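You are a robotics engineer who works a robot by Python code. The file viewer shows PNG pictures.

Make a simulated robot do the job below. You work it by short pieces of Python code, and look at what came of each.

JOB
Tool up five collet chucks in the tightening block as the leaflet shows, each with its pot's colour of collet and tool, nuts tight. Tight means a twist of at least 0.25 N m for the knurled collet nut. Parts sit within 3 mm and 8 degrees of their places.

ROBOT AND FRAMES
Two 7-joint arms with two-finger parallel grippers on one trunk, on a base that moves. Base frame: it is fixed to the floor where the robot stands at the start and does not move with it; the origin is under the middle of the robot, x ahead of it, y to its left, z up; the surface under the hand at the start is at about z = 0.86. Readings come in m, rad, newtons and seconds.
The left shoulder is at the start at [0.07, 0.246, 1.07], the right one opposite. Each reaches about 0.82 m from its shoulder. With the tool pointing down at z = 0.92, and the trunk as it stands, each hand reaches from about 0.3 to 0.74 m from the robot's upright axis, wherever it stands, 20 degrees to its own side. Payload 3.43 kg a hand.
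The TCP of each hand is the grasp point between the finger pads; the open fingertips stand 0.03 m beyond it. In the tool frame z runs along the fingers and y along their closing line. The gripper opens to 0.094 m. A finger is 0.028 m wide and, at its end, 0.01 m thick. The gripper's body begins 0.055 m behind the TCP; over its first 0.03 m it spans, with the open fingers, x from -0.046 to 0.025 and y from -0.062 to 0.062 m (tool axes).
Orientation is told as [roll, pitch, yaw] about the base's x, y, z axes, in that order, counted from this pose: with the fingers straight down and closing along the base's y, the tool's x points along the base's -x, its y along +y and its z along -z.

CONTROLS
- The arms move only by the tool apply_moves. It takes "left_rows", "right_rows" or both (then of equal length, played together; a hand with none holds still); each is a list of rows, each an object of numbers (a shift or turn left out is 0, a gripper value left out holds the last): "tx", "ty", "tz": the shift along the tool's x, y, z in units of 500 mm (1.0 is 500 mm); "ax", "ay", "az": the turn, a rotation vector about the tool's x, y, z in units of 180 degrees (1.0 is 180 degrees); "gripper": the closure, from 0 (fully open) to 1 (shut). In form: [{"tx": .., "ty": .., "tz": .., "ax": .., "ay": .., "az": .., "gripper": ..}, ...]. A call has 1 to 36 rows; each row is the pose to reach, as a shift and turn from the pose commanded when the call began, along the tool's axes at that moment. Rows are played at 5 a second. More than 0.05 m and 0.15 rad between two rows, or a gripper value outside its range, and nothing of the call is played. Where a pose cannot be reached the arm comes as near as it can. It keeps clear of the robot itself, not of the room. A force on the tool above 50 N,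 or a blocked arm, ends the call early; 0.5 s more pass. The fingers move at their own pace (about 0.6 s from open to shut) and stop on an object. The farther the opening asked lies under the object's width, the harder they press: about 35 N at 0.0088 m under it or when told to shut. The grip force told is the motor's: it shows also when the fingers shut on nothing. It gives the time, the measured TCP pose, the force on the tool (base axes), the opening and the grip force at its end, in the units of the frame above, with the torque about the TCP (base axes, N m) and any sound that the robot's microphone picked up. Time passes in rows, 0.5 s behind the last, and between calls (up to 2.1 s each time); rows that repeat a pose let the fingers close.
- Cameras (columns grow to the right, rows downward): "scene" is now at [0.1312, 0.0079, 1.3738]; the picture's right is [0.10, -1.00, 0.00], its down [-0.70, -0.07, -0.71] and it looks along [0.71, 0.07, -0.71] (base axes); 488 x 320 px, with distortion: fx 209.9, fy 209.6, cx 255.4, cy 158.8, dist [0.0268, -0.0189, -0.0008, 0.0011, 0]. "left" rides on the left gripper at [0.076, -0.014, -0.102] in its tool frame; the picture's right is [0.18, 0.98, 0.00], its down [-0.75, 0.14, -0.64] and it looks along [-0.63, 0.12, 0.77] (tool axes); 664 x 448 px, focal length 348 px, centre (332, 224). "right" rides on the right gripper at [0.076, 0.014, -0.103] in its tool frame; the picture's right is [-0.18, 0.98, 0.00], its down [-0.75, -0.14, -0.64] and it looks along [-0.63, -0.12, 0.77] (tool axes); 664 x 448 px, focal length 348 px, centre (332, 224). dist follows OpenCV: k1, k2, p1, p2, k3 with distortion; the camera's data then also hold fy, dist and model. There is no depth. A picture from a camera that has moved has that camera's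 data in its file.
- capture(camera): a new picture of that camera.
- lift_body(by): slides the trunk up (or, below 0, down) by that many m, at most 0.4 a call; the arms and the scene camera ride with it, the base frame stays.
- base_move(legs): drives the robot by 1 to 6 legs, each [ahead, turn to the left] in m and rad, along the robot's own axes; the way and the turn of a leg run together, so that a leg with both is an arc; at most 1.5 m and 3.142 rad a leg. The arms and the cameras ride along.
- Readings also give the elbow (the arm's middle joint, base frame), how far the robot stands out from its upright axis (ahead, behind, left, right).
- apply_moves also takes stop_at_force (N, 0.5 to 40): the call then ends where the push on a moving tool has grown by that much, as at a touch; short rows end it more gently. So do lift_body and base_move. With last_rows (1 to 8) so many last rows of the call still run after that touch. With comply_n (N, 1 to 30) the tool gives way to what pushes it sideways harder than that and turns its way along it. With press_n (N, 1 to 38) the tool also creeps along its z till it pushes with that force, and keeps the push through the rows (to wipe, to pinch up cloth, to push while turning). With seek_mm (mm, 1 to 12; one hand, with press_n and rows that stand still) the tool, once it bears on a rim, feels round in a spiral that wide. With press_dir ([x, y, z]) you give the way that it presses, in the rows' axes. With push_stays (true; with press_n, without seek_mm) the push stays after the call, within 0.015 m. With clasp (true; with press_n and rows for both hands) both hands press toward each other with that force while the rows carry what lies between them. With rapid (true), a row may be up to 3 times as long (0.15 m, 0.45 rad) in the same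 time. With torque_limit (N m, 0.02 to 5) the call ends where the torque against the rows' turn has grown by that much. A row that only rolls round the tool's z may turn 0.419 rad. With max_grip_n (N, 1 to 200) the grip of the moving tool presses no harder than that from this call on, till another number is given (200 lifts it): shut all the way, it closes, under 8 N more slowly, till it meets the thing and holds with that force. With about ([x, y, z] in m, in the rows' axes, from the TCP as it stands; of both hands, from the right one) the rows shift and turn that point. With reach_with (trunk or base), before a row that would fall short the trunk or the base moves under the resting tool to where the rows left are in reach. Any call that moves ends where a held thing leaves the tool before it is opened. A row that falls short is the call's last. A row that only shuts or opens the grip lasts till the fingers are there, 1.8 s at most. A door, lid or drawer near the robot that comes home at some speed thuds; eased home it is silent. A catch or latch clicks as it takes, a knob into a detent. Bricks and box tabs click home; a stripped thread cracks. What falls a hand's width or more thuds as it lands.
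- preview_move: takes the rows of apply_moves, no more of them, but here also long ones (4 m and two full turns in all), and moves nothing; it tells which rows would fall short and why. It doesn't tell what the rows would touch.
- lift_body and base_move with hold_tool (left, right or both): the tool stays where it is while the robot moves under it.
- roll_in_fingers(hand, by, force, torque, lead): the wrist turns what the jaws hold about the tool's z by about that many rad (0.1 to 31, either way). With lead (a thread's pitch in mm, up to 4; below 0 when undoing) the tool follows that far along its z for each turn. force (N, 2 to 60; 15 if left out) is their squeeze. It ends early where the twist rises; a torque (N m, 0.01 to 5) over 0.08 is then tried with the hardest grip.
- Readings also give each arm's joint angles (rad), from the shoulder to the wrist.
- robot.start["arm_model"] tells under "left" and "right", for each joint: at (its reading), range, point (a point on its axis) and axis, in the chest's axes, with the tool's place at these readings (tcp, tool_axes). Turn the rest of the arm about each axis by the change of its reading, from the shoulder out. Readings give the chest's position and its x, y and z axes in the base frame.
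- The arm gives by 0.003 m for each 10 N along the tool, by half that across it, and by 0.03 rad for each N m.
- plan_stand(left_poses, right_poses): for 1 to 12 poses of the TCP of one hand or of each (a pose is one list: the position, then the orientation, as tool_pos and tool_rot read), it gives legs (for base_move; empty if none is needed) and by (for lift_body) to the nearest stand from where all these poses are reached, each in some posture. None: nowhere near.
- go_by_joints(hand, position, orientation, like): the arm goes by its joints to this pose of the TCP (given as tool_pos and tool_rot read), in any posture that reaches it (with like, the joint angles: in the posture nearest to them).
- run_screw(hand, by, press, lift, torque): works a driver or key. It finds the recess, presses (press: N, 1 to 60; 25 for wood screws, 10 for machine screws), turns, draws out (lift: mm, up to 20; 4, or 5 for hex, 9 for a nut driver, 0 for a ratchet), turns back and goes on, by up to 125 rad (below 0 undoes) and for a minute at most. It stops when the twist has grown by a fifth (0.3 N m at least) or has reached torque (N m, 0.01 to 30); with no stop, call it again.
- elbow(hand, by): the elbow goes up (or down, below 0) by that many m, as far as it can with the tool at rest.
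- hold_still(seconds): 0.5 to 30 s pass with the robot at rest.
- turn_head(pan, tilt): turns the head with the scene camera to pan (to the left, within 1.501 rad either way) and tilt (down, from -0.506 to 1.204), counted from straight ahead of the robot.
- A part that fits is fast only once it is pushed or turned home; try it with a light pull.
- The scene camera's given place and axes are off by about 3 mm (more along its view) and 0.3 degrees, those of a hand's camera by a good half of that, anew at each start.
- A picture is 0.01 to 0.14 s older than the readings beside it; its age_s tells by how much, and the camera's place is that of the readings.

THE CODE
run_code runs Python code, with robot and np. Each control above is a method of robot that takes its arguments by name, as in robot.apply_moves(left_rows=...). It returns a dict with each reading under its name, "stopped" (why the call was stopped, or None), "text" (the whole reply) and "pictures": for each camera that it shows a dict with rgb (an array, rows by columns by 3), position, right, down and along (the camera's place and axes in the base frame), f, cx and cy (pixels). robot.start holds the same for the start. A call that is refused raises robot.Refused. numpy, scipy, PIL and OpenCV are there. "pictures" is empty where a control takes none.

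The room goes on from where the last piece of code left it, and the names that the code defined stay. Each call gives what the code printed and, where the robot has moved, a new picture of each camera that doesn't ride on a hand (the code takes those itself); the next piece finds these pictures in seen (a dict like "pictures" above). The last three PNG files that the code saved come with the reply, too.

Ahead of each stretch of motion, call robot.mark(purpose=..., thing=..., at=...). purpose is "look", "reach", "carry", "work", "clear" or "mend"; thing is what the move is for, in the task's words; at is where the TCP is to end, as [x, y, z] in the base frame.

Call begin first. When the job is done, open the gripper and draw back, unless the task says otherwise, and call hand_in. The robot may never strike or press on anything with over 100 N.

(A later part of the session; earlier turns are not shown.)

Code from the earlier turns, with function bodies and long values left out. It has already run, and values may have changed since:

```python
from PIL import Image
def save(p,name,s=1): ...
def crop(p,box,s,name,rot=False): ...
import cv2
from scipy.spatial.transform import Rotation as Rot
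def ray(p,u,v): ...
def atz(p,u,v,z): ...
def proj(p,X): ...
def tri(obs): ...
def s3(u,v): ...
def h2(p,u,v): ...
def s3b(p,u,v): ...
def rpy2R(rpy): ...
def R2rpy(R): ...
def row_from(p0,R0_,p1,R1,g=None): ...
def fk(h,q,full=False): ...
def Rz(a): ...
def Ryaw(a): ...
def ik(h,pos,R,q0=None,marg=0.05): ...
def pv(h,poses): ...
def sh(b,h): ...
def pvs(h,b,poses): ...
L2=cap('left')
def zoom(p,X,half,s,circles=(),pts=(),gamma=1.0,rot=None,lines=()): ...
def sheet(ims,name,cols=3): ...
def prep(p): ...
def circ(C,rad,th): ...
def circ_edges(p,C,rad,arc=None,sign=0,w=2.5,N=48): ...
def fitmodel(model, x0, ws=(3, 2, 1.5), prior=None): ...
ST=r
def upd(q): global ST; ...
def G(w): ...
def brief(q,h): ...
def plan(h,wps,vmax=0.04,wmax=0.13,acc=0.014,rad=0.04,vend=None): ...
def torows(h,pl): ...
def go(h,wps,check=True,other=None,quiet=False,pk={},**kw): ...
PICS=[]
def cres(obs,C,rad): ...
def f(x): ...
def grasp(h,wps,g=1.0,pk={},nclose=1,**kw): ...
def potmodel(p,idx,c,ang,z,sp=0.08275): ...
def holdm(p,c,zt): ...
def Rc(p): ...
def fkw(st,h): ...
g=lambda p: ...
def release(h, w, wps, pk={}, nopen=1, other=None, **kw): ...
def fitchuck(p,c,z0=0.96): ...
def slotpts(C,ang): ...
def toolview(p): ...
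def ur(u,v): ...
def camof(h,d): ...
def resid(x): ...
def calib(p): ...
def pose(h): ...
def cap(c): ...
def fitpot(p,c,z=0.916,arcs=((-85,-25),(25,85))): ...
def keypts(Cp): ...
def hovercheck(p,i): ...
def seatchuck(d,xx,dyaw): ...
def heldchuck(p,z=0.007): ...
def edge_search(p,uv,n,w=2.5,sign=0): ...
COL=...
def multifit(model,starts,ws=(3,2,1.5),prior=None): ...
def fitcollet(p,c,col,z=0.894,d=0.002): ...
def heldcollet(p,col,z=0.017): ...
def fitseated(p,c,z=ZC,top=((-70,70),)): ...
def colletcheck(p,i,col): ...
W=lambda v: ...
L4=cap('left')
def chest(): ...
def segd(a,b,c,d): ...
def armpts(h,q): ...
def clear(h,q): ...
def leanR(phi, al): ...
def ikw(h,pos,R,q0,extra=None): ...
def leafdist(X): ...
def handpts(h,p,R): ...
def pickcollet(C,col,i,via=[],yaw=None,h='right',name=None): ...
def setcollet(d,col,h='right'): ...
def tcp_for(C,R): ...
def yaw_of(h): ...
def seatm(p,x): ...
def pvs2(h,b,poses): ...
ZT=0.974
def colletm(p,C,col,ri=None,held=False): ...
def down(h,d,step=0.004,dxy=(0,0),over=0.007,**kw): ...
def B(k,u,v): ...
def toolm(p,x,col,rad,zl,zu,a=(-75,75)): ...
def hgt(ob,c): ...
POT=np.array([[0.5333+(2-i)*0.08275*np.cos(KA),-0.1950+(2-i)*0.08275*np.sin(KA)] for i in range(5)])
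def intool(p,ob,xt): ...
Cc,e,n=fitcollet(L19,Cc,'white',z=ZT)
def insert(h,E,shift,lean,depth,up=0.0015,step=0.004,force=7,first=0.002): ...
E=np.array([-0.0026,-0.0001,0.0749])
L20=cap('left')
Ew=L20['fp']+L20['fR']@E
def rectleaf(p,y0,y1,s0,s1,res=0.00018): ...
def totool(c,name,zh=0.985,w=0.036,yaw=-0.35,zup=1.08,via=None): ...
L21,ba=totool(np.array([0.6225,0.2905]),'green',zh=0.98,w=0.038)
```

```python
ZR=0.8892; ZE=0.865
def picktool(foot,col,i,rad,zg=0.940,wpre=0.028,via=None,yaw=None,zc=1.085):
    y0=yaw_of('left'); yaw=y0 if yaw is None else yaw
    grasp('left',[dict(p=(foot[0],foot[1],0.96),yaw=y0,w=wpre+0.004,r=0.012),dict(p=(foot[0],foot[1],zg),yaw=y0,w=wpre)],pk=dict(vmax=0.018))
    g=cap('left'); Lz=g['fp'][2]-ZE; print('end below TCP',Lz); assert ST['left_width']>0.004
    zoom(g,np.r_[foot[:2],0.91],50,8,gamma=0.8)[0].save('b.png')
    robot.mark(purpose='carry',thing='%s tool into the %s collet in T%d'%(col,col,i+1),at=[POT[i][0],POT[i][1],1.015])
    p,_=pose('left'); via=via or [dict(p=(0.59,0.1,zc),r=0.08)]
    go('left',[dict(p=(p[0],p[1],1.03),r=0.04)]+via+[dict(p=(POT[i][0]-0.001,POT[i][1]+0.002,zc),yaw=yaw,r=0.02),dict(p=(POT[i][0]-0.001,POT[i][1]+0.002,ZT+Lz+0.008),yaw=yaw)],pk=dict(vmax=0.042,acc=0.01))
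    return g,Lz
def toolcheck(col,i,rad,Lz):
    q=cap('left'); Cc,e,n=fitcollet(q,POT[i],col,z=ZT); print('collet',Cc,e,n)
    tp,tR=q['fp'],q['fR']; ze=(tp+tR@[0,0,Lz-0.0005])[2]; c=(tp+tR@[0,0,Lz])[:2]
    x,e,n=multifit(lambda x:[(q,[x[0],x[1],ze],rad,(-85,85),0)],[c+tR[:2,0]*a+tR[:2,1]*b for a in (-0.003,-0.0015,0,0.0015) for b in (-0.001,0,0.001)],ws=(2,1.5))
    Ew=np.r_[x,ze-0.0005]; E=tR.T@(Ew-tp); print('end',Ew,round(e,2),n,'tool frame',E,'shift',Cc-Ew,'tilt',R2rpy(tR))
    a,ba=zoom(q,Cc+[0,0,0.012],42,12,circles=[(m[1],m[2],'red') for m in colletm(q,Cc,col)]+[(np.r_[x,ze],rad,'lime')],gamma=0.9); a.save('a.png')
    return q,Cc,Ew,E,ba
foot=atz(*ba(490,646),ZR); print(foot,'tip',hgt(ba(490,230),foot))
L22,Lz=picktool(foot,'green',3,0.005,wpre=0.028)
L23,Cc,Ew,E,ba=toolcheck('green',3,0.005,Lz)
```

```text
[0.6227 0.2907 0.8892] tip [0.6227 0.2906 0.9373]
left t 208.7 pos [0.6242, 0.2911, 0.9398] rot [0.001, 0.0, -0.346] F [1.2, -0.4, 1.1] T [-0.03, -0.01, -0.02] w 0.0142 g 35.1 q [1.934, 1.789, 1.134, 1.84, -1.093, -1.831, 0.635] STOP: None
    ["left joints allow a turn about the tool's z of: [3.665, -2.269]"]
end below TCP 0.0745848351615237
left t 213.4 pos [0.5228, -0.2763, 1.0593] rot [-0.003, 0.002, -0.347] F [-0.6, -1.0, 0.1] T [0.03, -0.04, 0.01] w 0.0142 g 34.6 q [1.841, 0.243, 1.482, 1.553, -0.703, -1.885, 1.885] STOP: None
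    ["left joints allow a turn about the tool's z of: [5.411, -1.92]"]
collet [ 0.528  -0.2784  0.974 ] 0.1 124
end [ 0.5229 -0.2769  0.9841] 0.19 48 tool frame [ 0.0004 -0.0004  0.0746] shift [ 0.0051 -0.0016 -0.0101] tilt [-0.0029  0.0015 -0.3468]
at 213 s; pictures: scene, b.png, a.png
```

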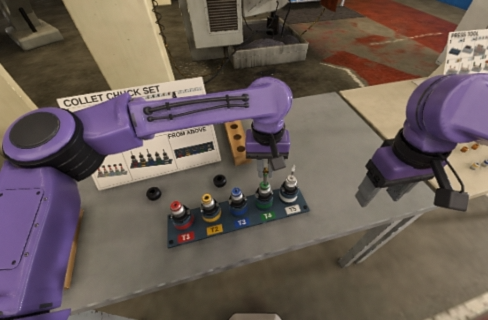

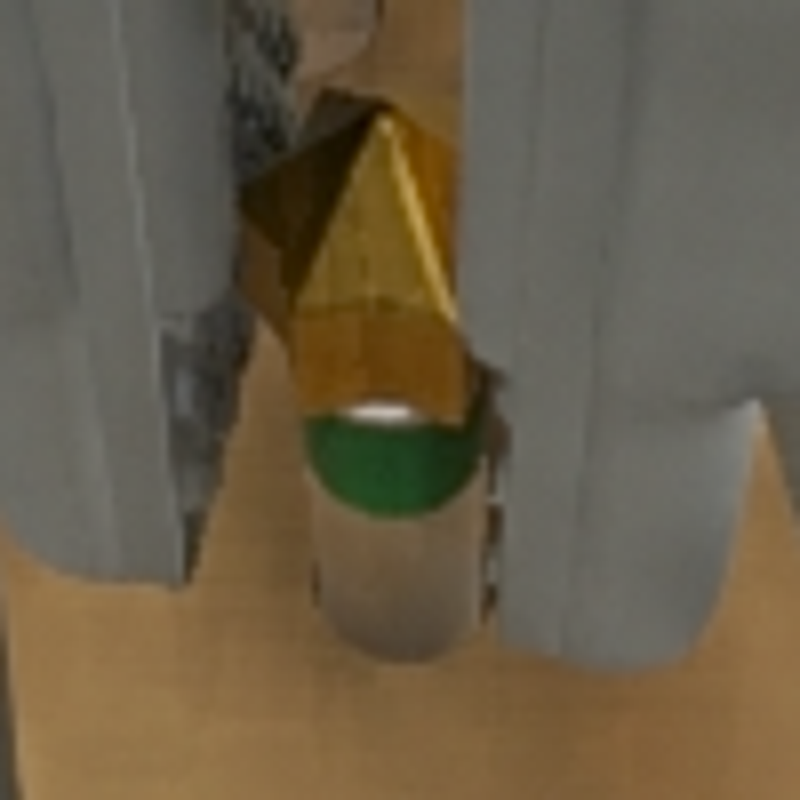

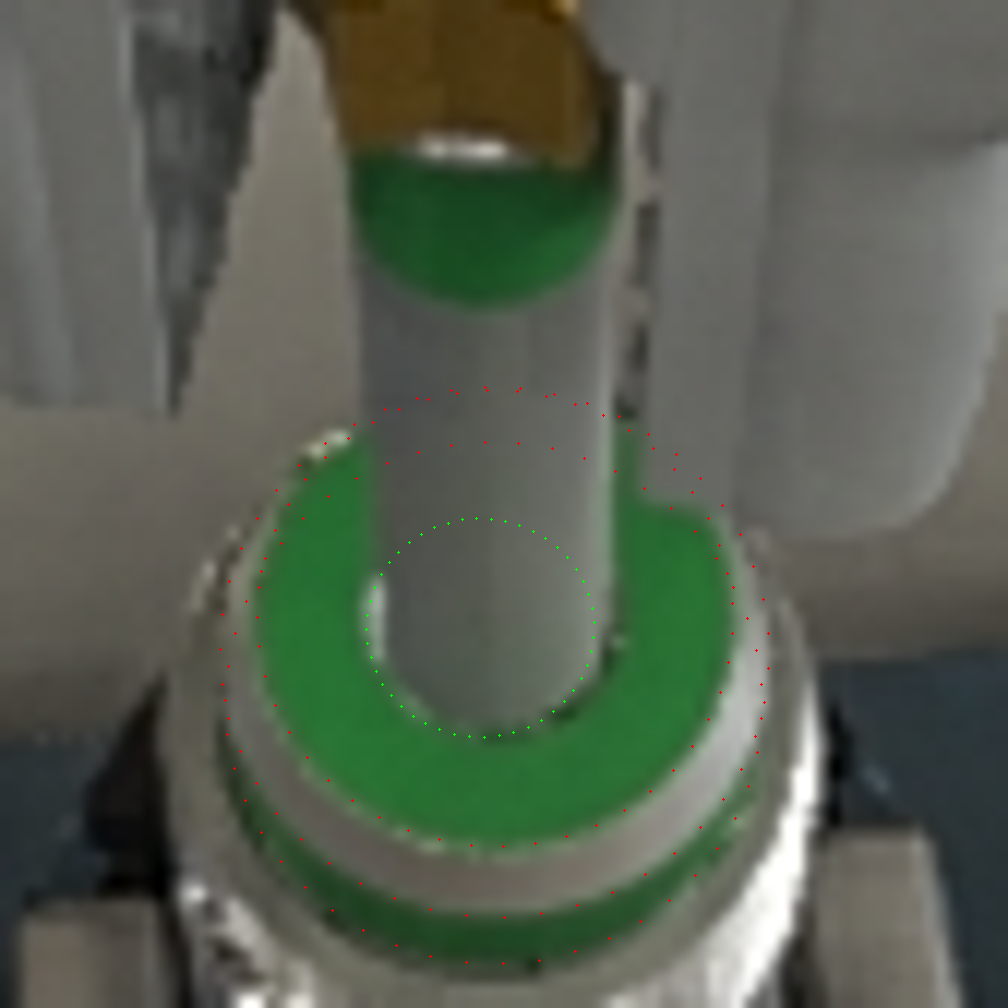

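```python
down('left',0.006,step=0.003,dxy=(0.0052,-0.0012),over=0.005)
L24,Cc,Ew,E,ba=toolcheck('green',3,0.005,Lz)
```

```text
left t 214.3 pos [0.5293, -0.2762, 1.0535] rot [-0.003, 0.002, -0.347] F [0.3, 0.1, -0.5] T [0.03, -0.01, -0.02] w 0.0142 g 35.3 q [1.806, 0.241, 1.497, 1.536, -0.731, -1.897, 1.883] STOP: None
    ["left joints allow a turn about the tool's z of: [5.411, -1.92]"]
collet [ 0.5285 -0.2774  0.974 ] 0.11 123
end [ 0.5293 -0.2777  0.9783] 0.08 46 tool frame [-0.     -0.0009  0.0746] shift [-0.0008  0.0003 -0.0043] tilt [-0.0034  0.002  -0.3474]
at 214 s; pictures: scene, a.png
```

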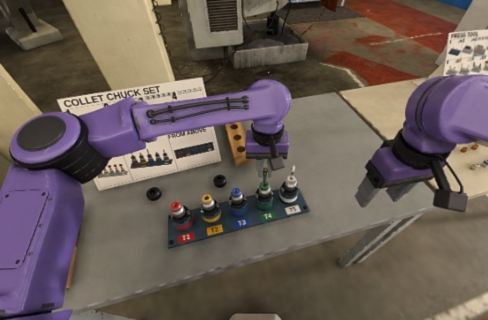

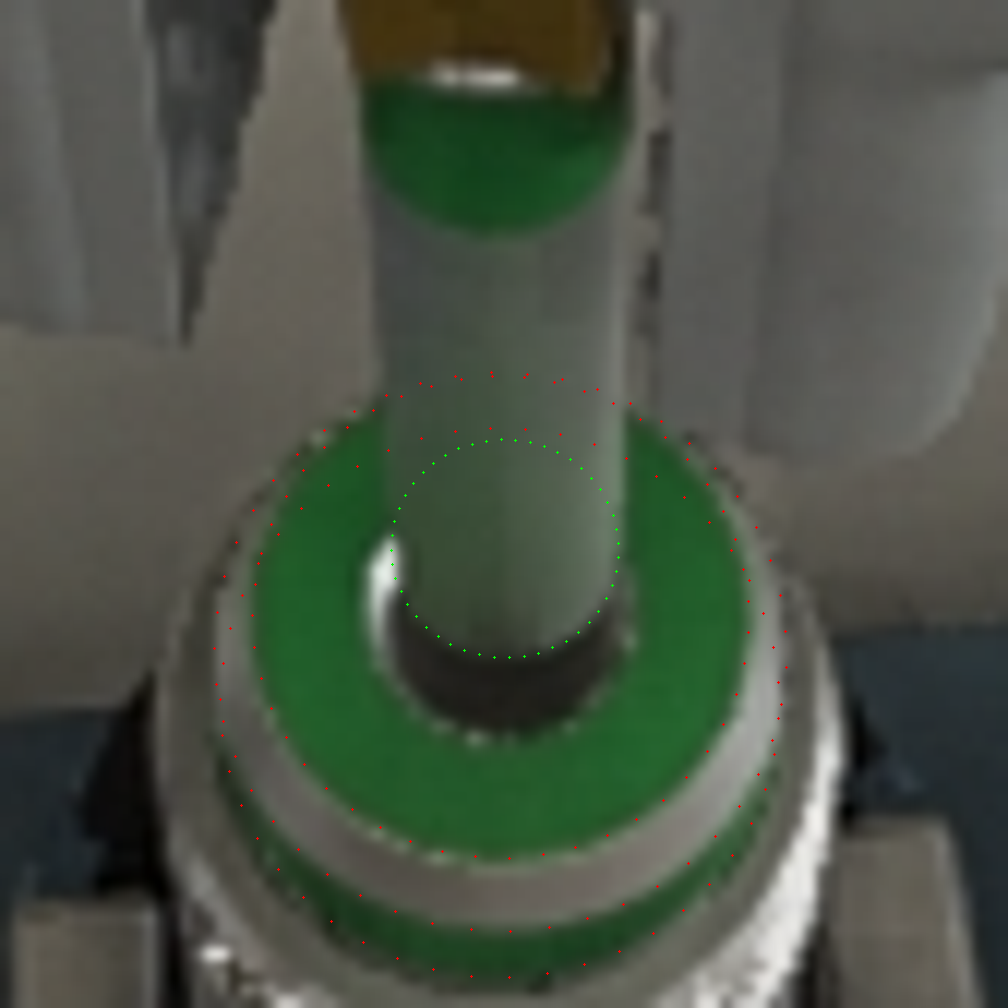

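```python
def finish_insert(E,Cc,Ew,lean=(0,0),k=1.0):
    insert('left',E,k*(Cc-Ew)[:2],lean,Ew[2]-ZT+0.044,up=0)
    q=cap('left'); e=q['fp']+q['fR']@E; print('end',e,'depth',ZT-e[2])
    zoom(q,Cc,60,8,gamma=0.8)[0].save('a.png'); return ZT-e[2]
dep=finish_insert(E,Cc,Ew,lean=(-0.008,0),k=0.8)
```

```text
left t 215.8 pos [0.5284, -0.277, 1.0487] rot [0.005, 0.002, -0.346] F [0.1, 0.5, -0.2] T [-0.01, 0.01, -0.02] w 0.0142 g 34.7 q [1.812, 0.237, 1.48, 1.539, -0.731, -1.885, 1.878] STOP: stopped in row 5 (left hand): the force on the tool changed by as much as was asked; the commanded pose now lies on the row's line, as far along as the tool got
    ["left joints allow a turn about the tool's z of: [5.411, -1.92]", "stopped in row 5 (left hand): the force on the tool changed by as much as was asked; the commanded pose now lies on the row's line, as far along as the tool got"]
end [ 0.5282 -0.2771  0.9738] depth 0.00021060094463298817
at 216 s; pictures: scene, a.png
```

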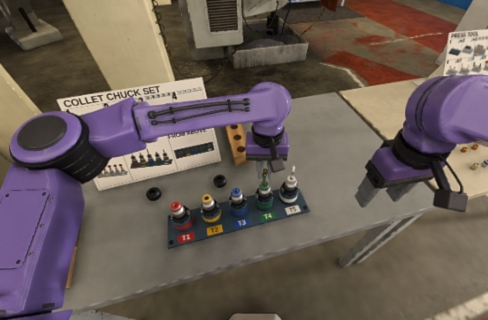

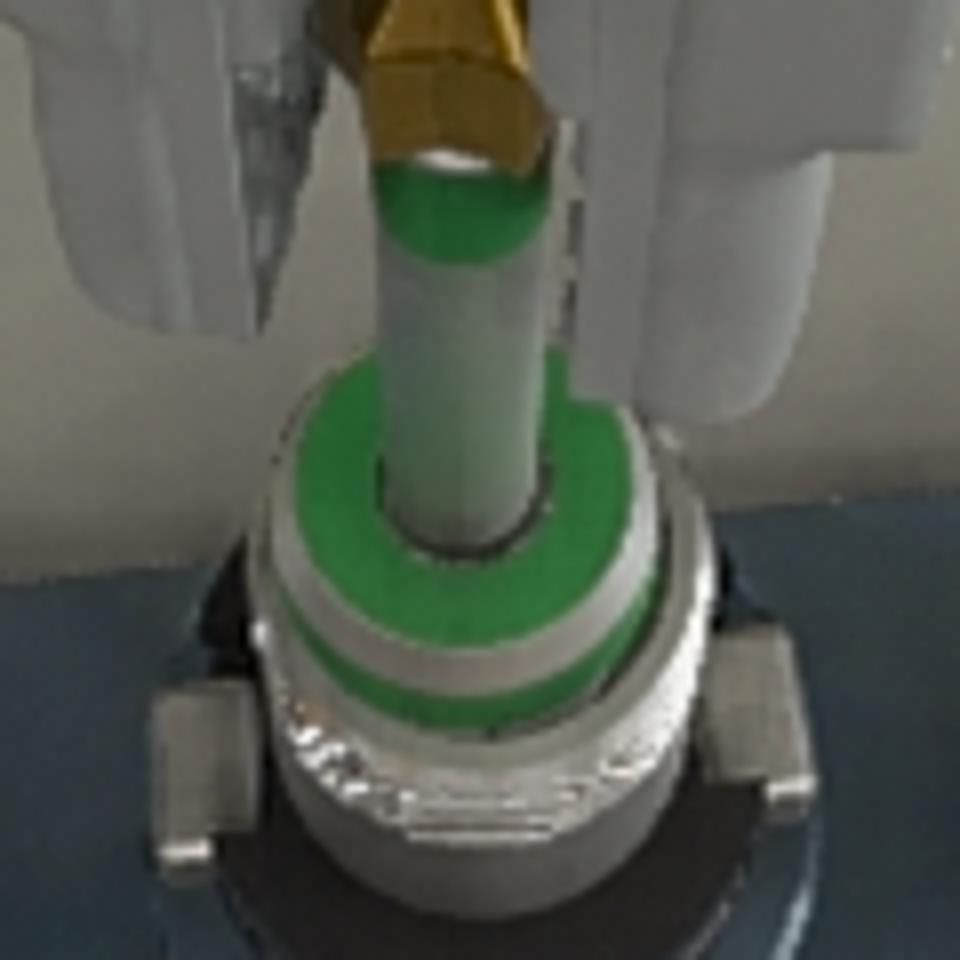

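```python
q=PICS[-1]; L25=q
Cc,e,n=fitcollet(q,Cc,'green',z=ZT); print(Cc,e,n)
xb,e,n=multifit(lambda x:[(q,[x[0],x[1],ZT],x[2],(-95,95),COL['green'])],[np.r_[Cc[:2],0.006]],ws=(2,1.5)); print('bore',xb,e,n)
x,e,n=multifit(lambda x:[(q,[x[0],x[1],ZT+0.0005],0.005,(-80,80),-1)],[Cc[:2]],ws=(2,1.5)); print('end',x,e,n,'shift',Cc[:2]-x, 'tool axes',q['fR'][:2,:2].T@(Cc[:2]-x))
a,ba=zoom(q,Cc,25,20,circles=[(Cc,0.006,'cyan'),(np.r_[x,ZT+0.0005],0.005,'red')],gamma=1.0); a.save('a.png')
```

```text
[ 0.5283 -0.2765  0.974 ] 0.1 122
bore [ 0.528  -0.2766  0.0058] 0.1921967125644835 48
end [ 0.5286 -0.2765] 0.14094413948566106 48 shift [-0.0003 -0.    ] tool axes [ 0.0002 -0.0001]
at 216 s; pictures: a.png
```

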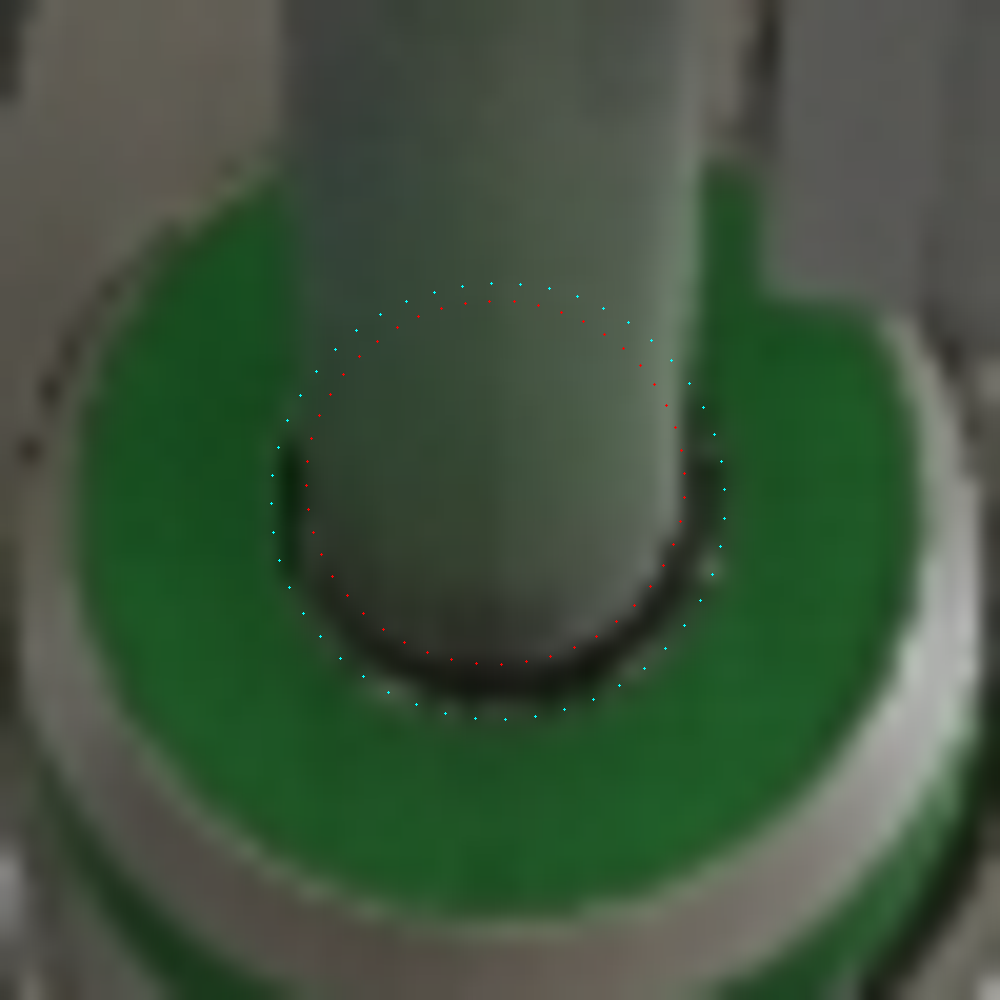

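```python
robot.mark(purpose='work',thing='green tool into the green collet in T4',at=[POT[3][0],POT[3][1],1.015])
q=upd(robot.apply_moves(left_rows=[dict(tz=0.0)]*2,press_n=10,seek_mm=2)); brief(q,'left')
q=cap('left'); e=q['fp']+q['fR']@E; print('end',e,'depth',ZT-e[2]); zoom(q,Cc,60,8,gamma=0.8)[0].save('a.png')
```

```text
left t 235.2 pos [0.5298, -0.2753, 1.0131] rot [0.004, 0.0, -0.364] F [-2.1, -1.3, 9.1] T [-0.06, 0.17, 0.04] w 0.0142 g 35.0 q [1.859, 0.223, 1.33, 1.555, -0.768, -1.693, 1.759] STOP: None
    ["left joints allow a turn about the tool's z of: [5.411, -1.92]", 'the left tool went since the first touch: [0.0005, 0.0006, -0.0017]']
end [ 0.5288 -0.2761  0.9385] depth 0.035481224852182636
at 235 s; pictures: scene, a.png
```

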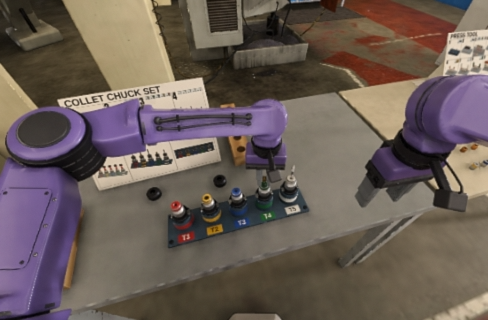

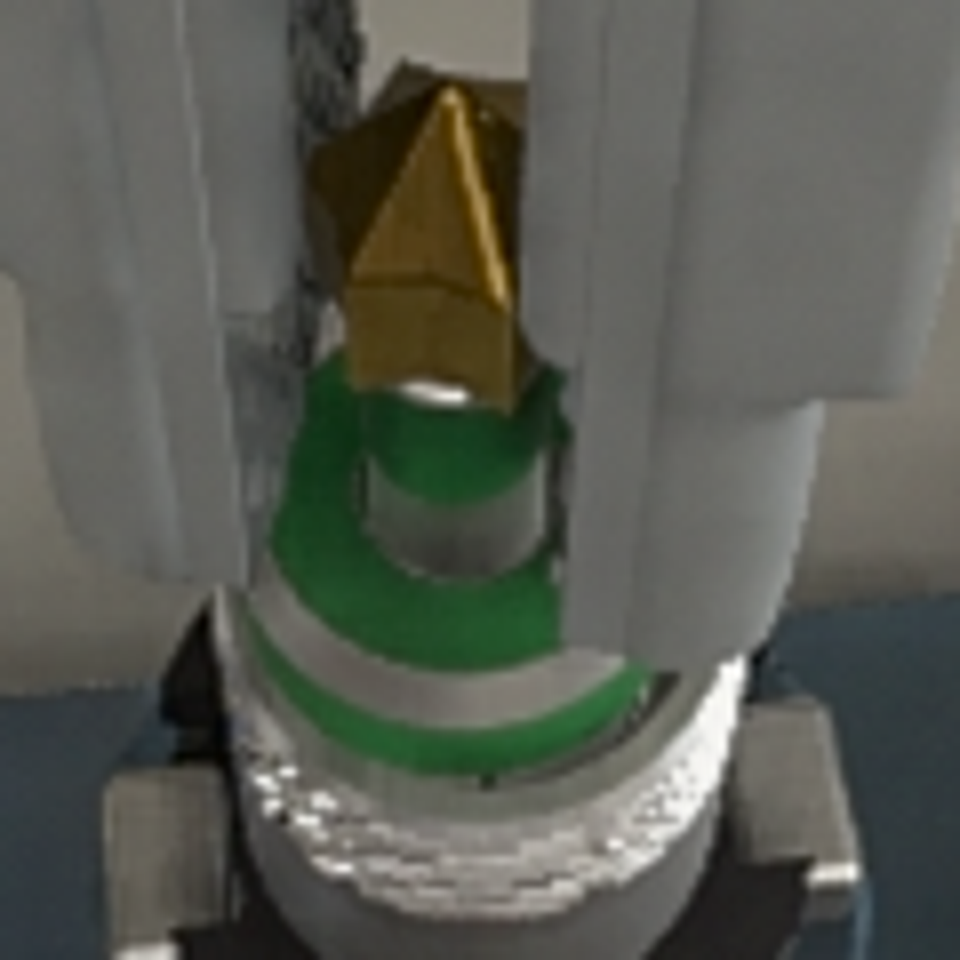

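```python
L26,ba=totool(np.array([0.493,0.2875]),'blue',zh=0.985,w=0.036,zup=1.065,via=[dict(p=(0.57,0.1,1.06),yaw=-0.35,r=0.1)])
```

```text
left t 240.6 pos [0.4852, 0.2877, 0.9832] rot [0.005, -0.004, -0.331] F [-0.2, -0.4, 0.5] T [0.03, -0.04, -0.01] w 0.0357 g 0.1 q [2.086, 2.313, 1.267, 2.34, -0.871, -2.379, 0.948] STOP: None
    ["left joints allow a turn about the tool's z of: [4.189, -2.443]"]
at 241 s; pictures: scene, left.png, a.png
```

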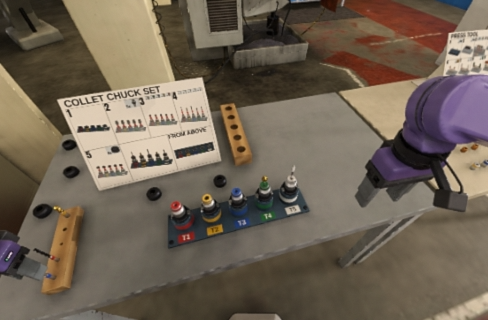

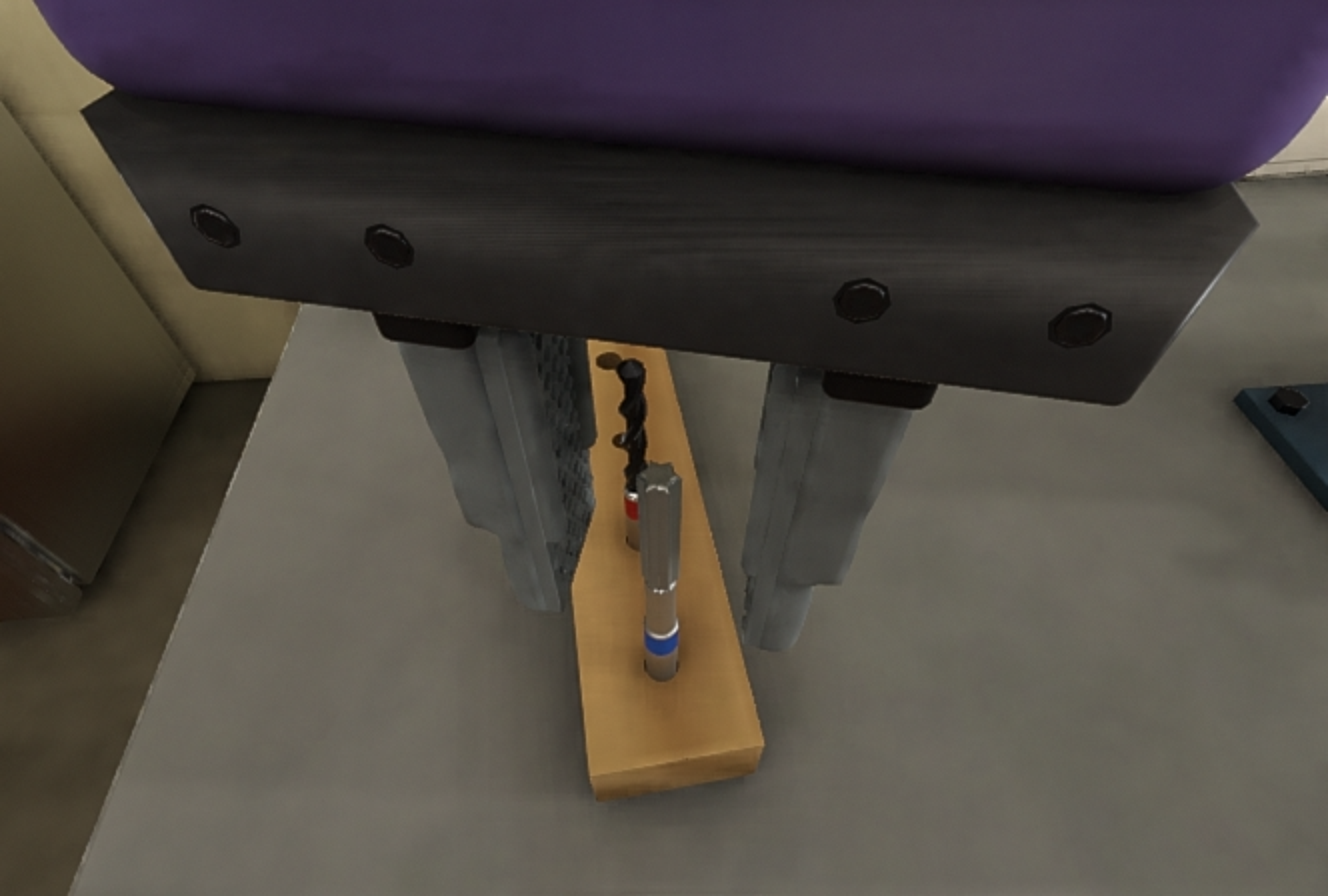

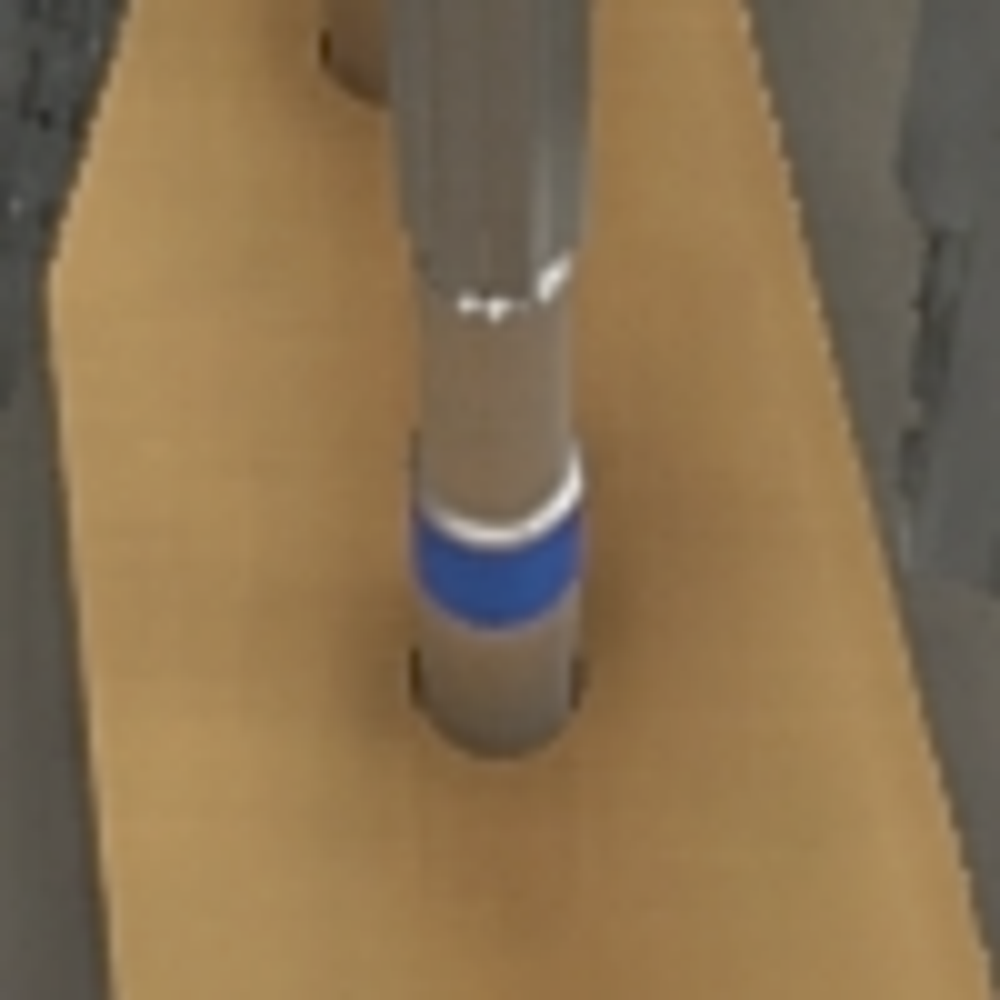

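```python
foot=atz(*ba(497,678),ZR); print(foot,'tip',hgt((L26,*ur(660,477)),foot))
L27,Lz=picktool(foot,'blue',2,0.0045,zg=0.942,wpre=0.024,via=[dict(p=(0.56,0.1,1.085),r=0.1)])
L28,Cc,Ew,E,ba=toolcheck('blue',2,0.0045,Lz)
```

```text
[0.4914 0.2878 0.8892] tip [0.4913 0.2875 0.9789]
left t 242.4 pos [0.4922, 0.287, 0.9428] rot [-0.004, 0.0, -0.334] F [0.2, 0.1, 1.9] T [-0.03, 0.05, -0.02] w 0.0079 g 34.5 q [2.178, 2.353, 1.089, 2.304, -1.051, -2.307, 0.859] STOP: None
    ["left joints allow a turn about the tool's z of: [4.189, -2.269]"]
end below TCP 0.07867011989261963
left t 246.7 pos [0.5341, -0.1926, 1.0578] rot [0.002, -0.001, -0.336] F [0.5, 0.6, -0.9] T [0.02, 0.04, -0.02] w 0.0078 g 35.2 q [1.827, 0.531, 1.499, 1.829, -0.724, -1.915, 1.906] STOP: None
    ["left joints allow a turn about the tool's z of: [5.585, -2.269]"]
collet [ 0.5342 -0.1955  0.974 ] 0.14 128
end [ 0.5329 -0.1926  0.9788] 0.13 47 tool frame [ 0.0006 -0.0001  0.0787] shift [ 0.0012 -0.0029 -0.0048] tilt [ 0.0015 -0.0002 -0.3356]
at 247 s; pictures: scene, b.png, a.png
```

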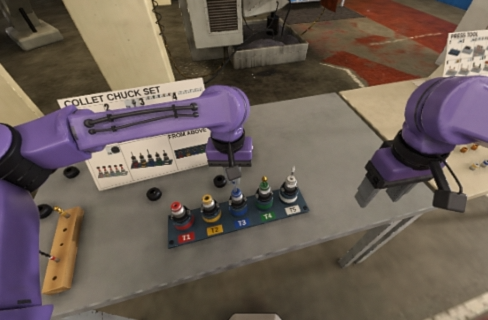

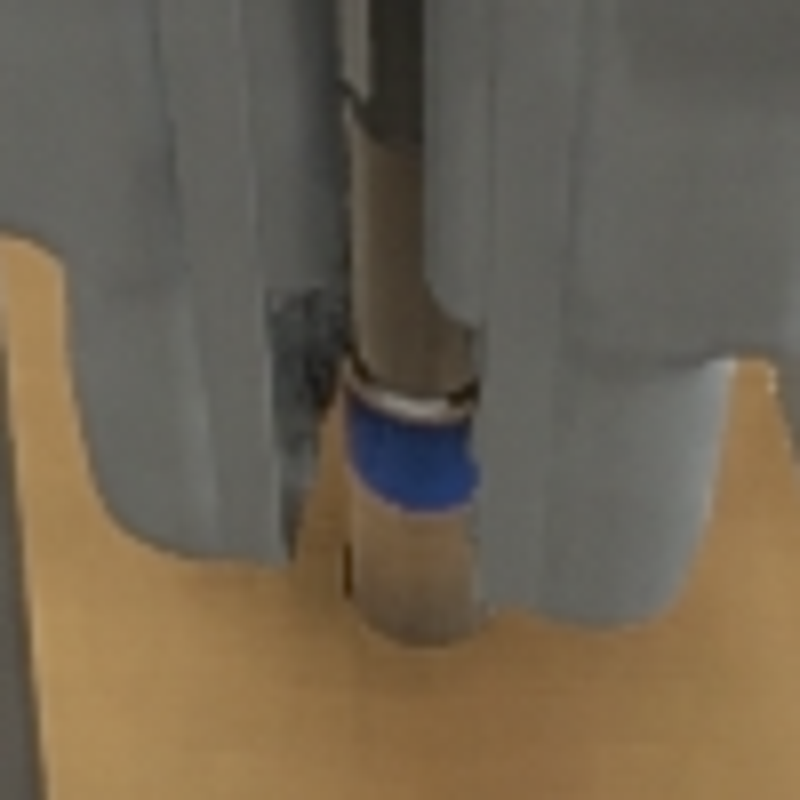

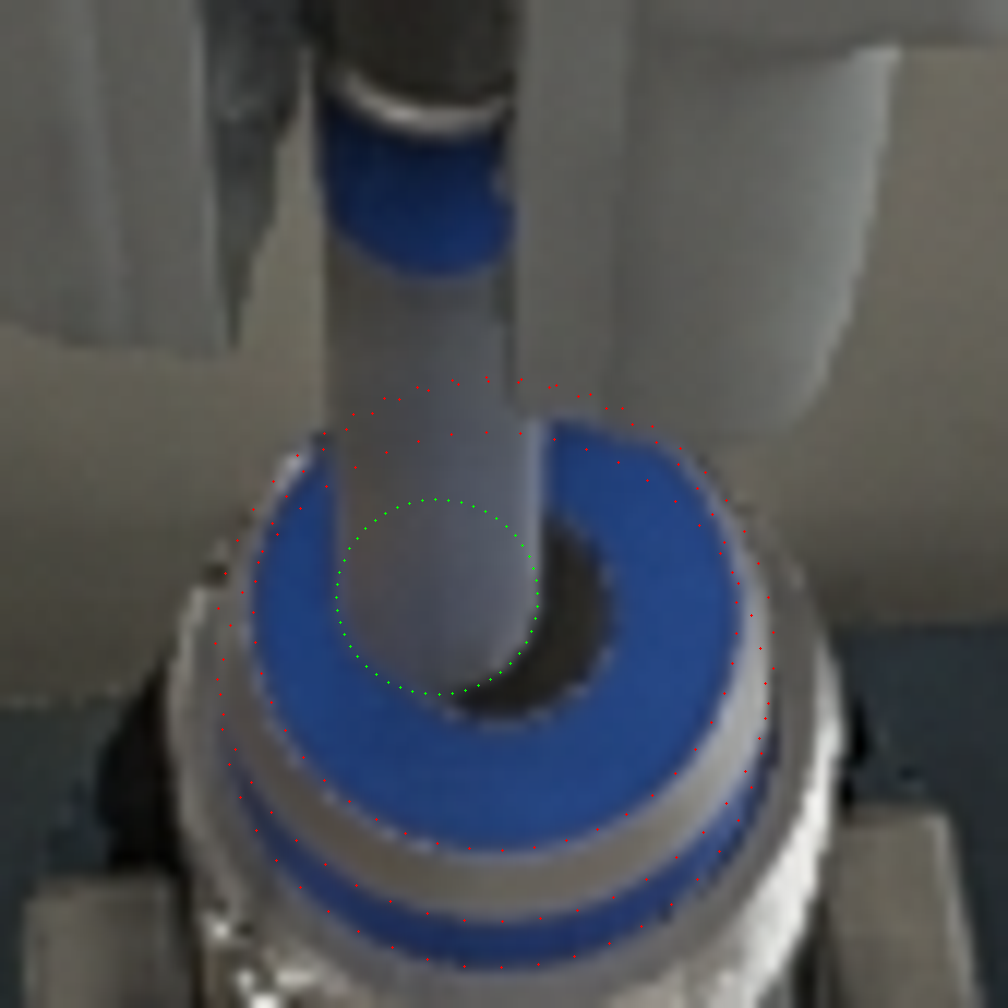

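```python
print(pose('left'),Cc,Ew,E,Lz)
```

```text
(array([ 0.5335, -0.1928,  1.0575]), array([[-0.9442,  0.3293,  0.0006],
       [ 0.3293,  0.9442,  0.0013],
       [-0.0002,  0.0015, -1.    ]])) [ 0.5342 -0.1955  0.974 ] [ 0.5329 -0.1926  0.9788] [ 0.0006 -0.0001  0.0787] 0.07867011989261963
at 247 s; pictures: none, as the robot has not moved
```

```python
robot.mark(purpose='carry',thing='blue tool into the blue collet in T3',at=[POT[2][0],POT[2][1],1.018])
down('left',0.002,dxy=(Cc-Ew)[:2],over=0.002)
q,Cc,Ew,E,ba=toolcheck('blue',2,0.0045,Lz)
```

```text
left t 247.5 pos [0.5342, -0.1954, 1.0554] rot [0.002, -0.001, -0.336] F [0.3, 0.0, 0.3] T [0.03, -0.02, -0.04] w 0.0078 g 35.1 q [1.824, 0.522, 1.497, 1.817, -0.73, -1.911, 1.902] STOP: None
    ["left joints allow a turn about the tool's z of: [5.585, -2.269]"]
collet [ 0.5341 -0.1949  0.974 ] 0.14 132
end [ 0.5321 -0.1948  0.9768] 0.1 47 tool frame [ 0.0026 -0.0008  0.0787] shift [ 0.002  -0.0001 -0.0028] tilt [ 0.0016  0.0002 -0.3359]
at 248 s; pictures: scene, a.png
```

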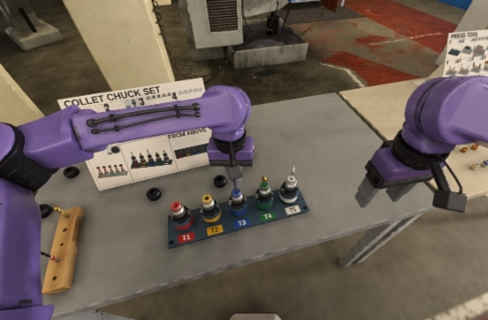

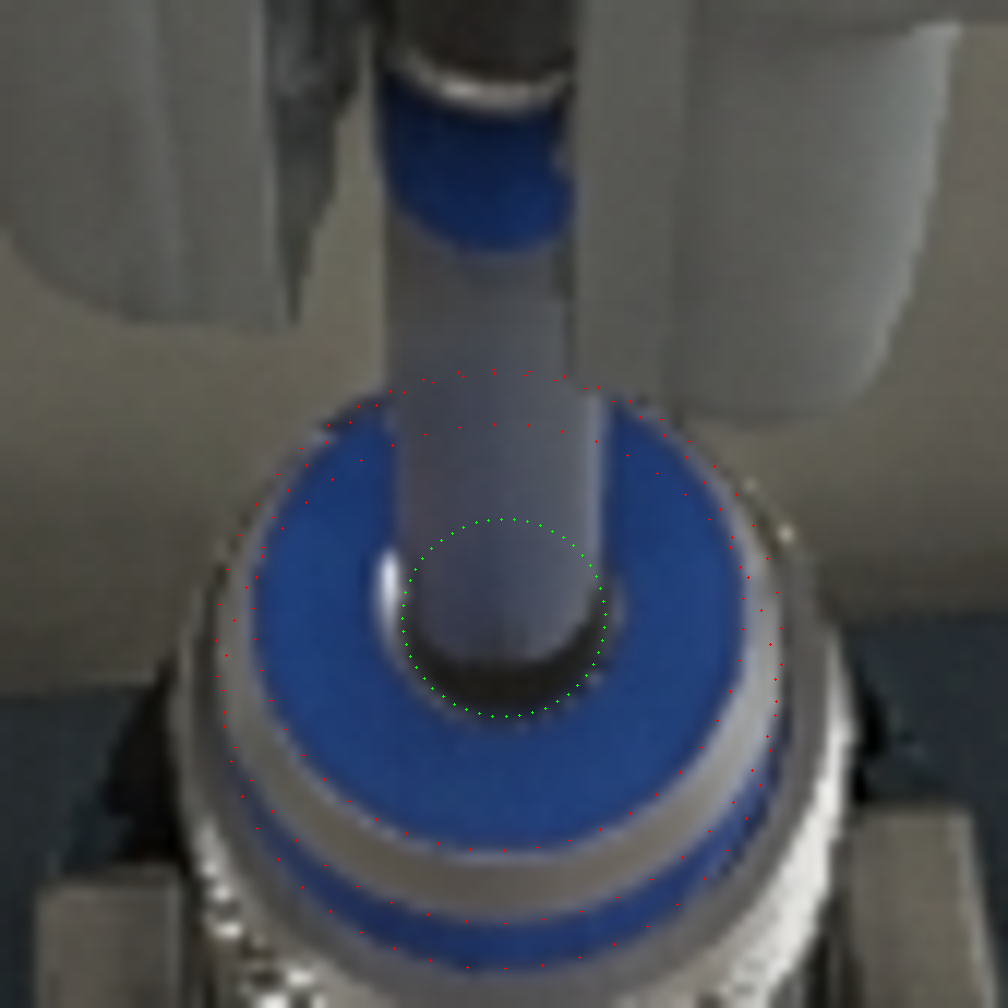

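```python
E=np.array([0.0006,-0.0001,0.0787]); Ew=q['fp']+q['fR']@E; print(Ew,Cc,Cc-Ew)
a,ba=zoom(q,Cc+[0,0,0.004],26,18,circles=[(Ew+[0,0,0.0005],0.0045,'lime'),(Cc,0.0048,'red')],gamma=0.8); a.save('a.png')
```

```text
[ 0.5342 -0.1948  0.9768] [ 0.5341 -0.1949  0.974 ] [-0.0001 -0.0001 -0.0028]
at 248 s; pictures: a.png
```

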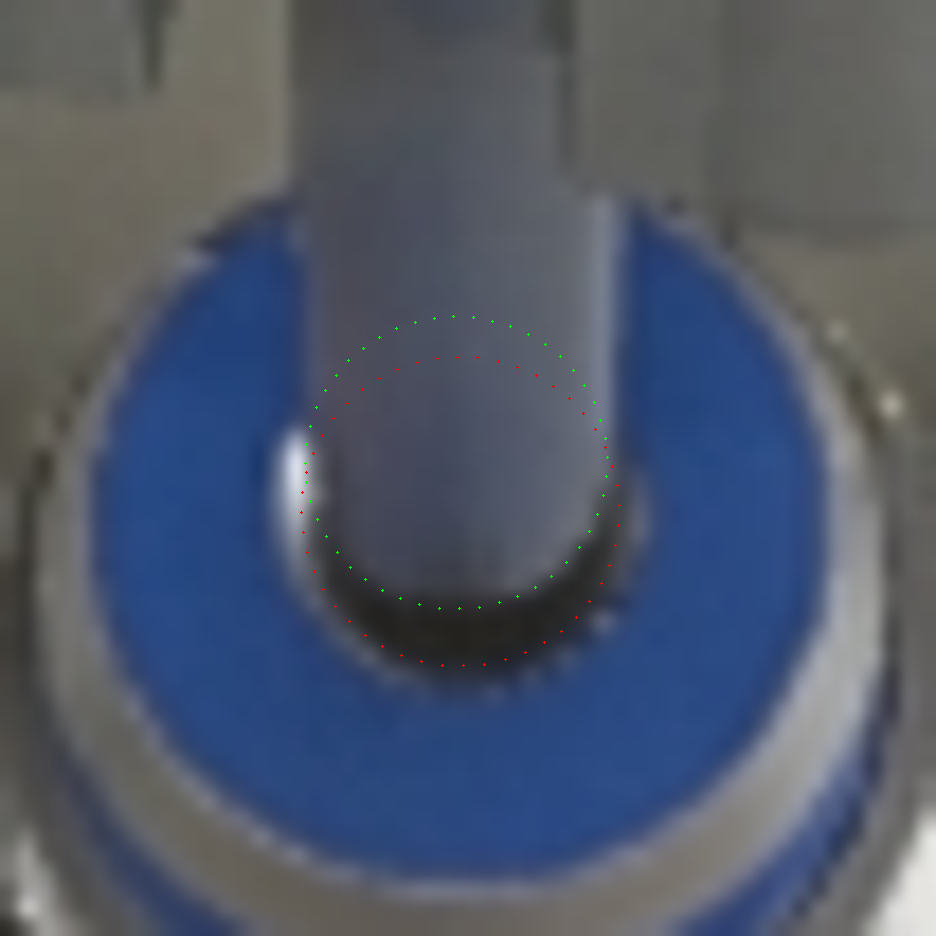

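```python
insert('left',E,np.array([-0.0003,-0.0001]),(0,0),0.0028+0.042,up=0,force=11)
q=cap('left'); e=q['fp']+q['fR']@E; print('end',e,'depth',ZT-e[2])
zoom(q,Cc,60,8,gamma=0.8)[0].save('a.png')
```

```text
left t 250.9 pos [0.5342, -0.1961, 1.0193] rot [0.002, 0.001, -0.336] F [-0.2, 0.3, 1.6] T [-0.01, 0.01, 0.01] w 0.0078 g 35.0 q [1.763, 0.522, 1.468, 1.831, -0.826, -1.847, 1.88] STOP: stopped in row 12 (left hand): the force on the tool changed by as much as was asked; the commanded pose now lies on the row's line, as far along as the tool got
    ["left joints allow a turn about the tool's z of: [5.411, -2.269]", "stopped in row 12 (left hand): the force on the tool changed by as much as was asked; the commanded pose now lies on the row's line, as far along as the tool got"]
end [ 0.5332 -0.196   0.9404] depth 0.03357455144219468
at 251 s; pictures: scene, a.png
```

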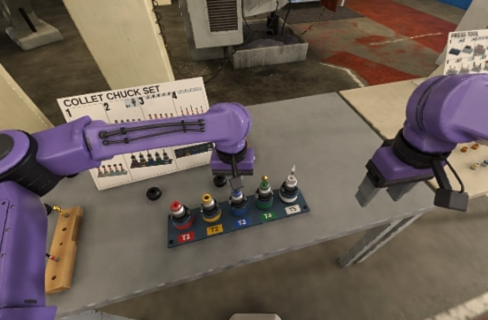

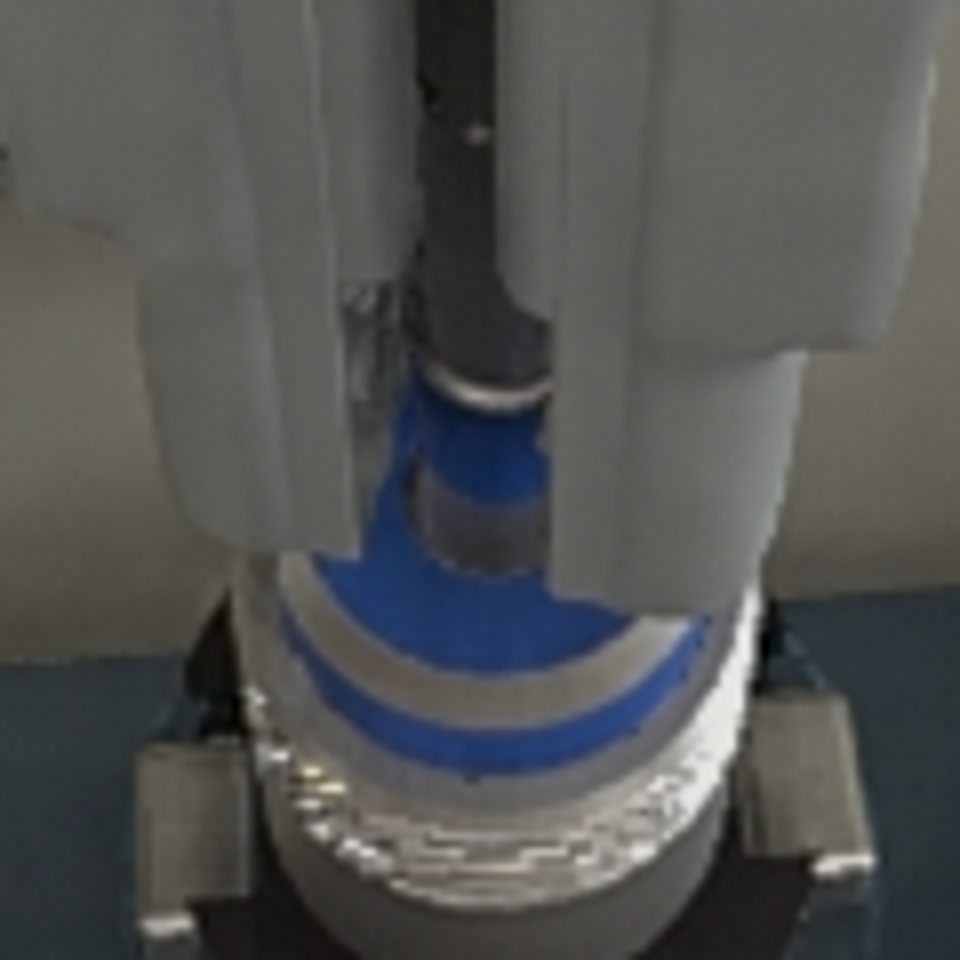

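```python
q,ba=totool(np.array([0.666,0.292]),'yellow',zh=0.985,w=0.036,yaw=-0.35,zup=1.105,via=[dict(p=(0.56,-0.1,1.105),r=0.04),dict(p=(0.62,0.15,1.07),yaw=-0.35,r=0.08)])
```

```text
left t 255.6 pos [0.6639, 0.2945, 0.9866] rot [0.002, 0.0, -0.342] F [-0.4, 0.7, 0.0] T [0.01, 0.02, 0.01] w 0.0361 g 0.0 q [1.883, 1.653, 1.286, 1.682, -0.958, -1.951, 0.658] STOP: None
    ["left joints allow a turn about the tool's z of: [3.665, -2.269]"]
at 256 s; pictures: scene, left.png, a.png
```

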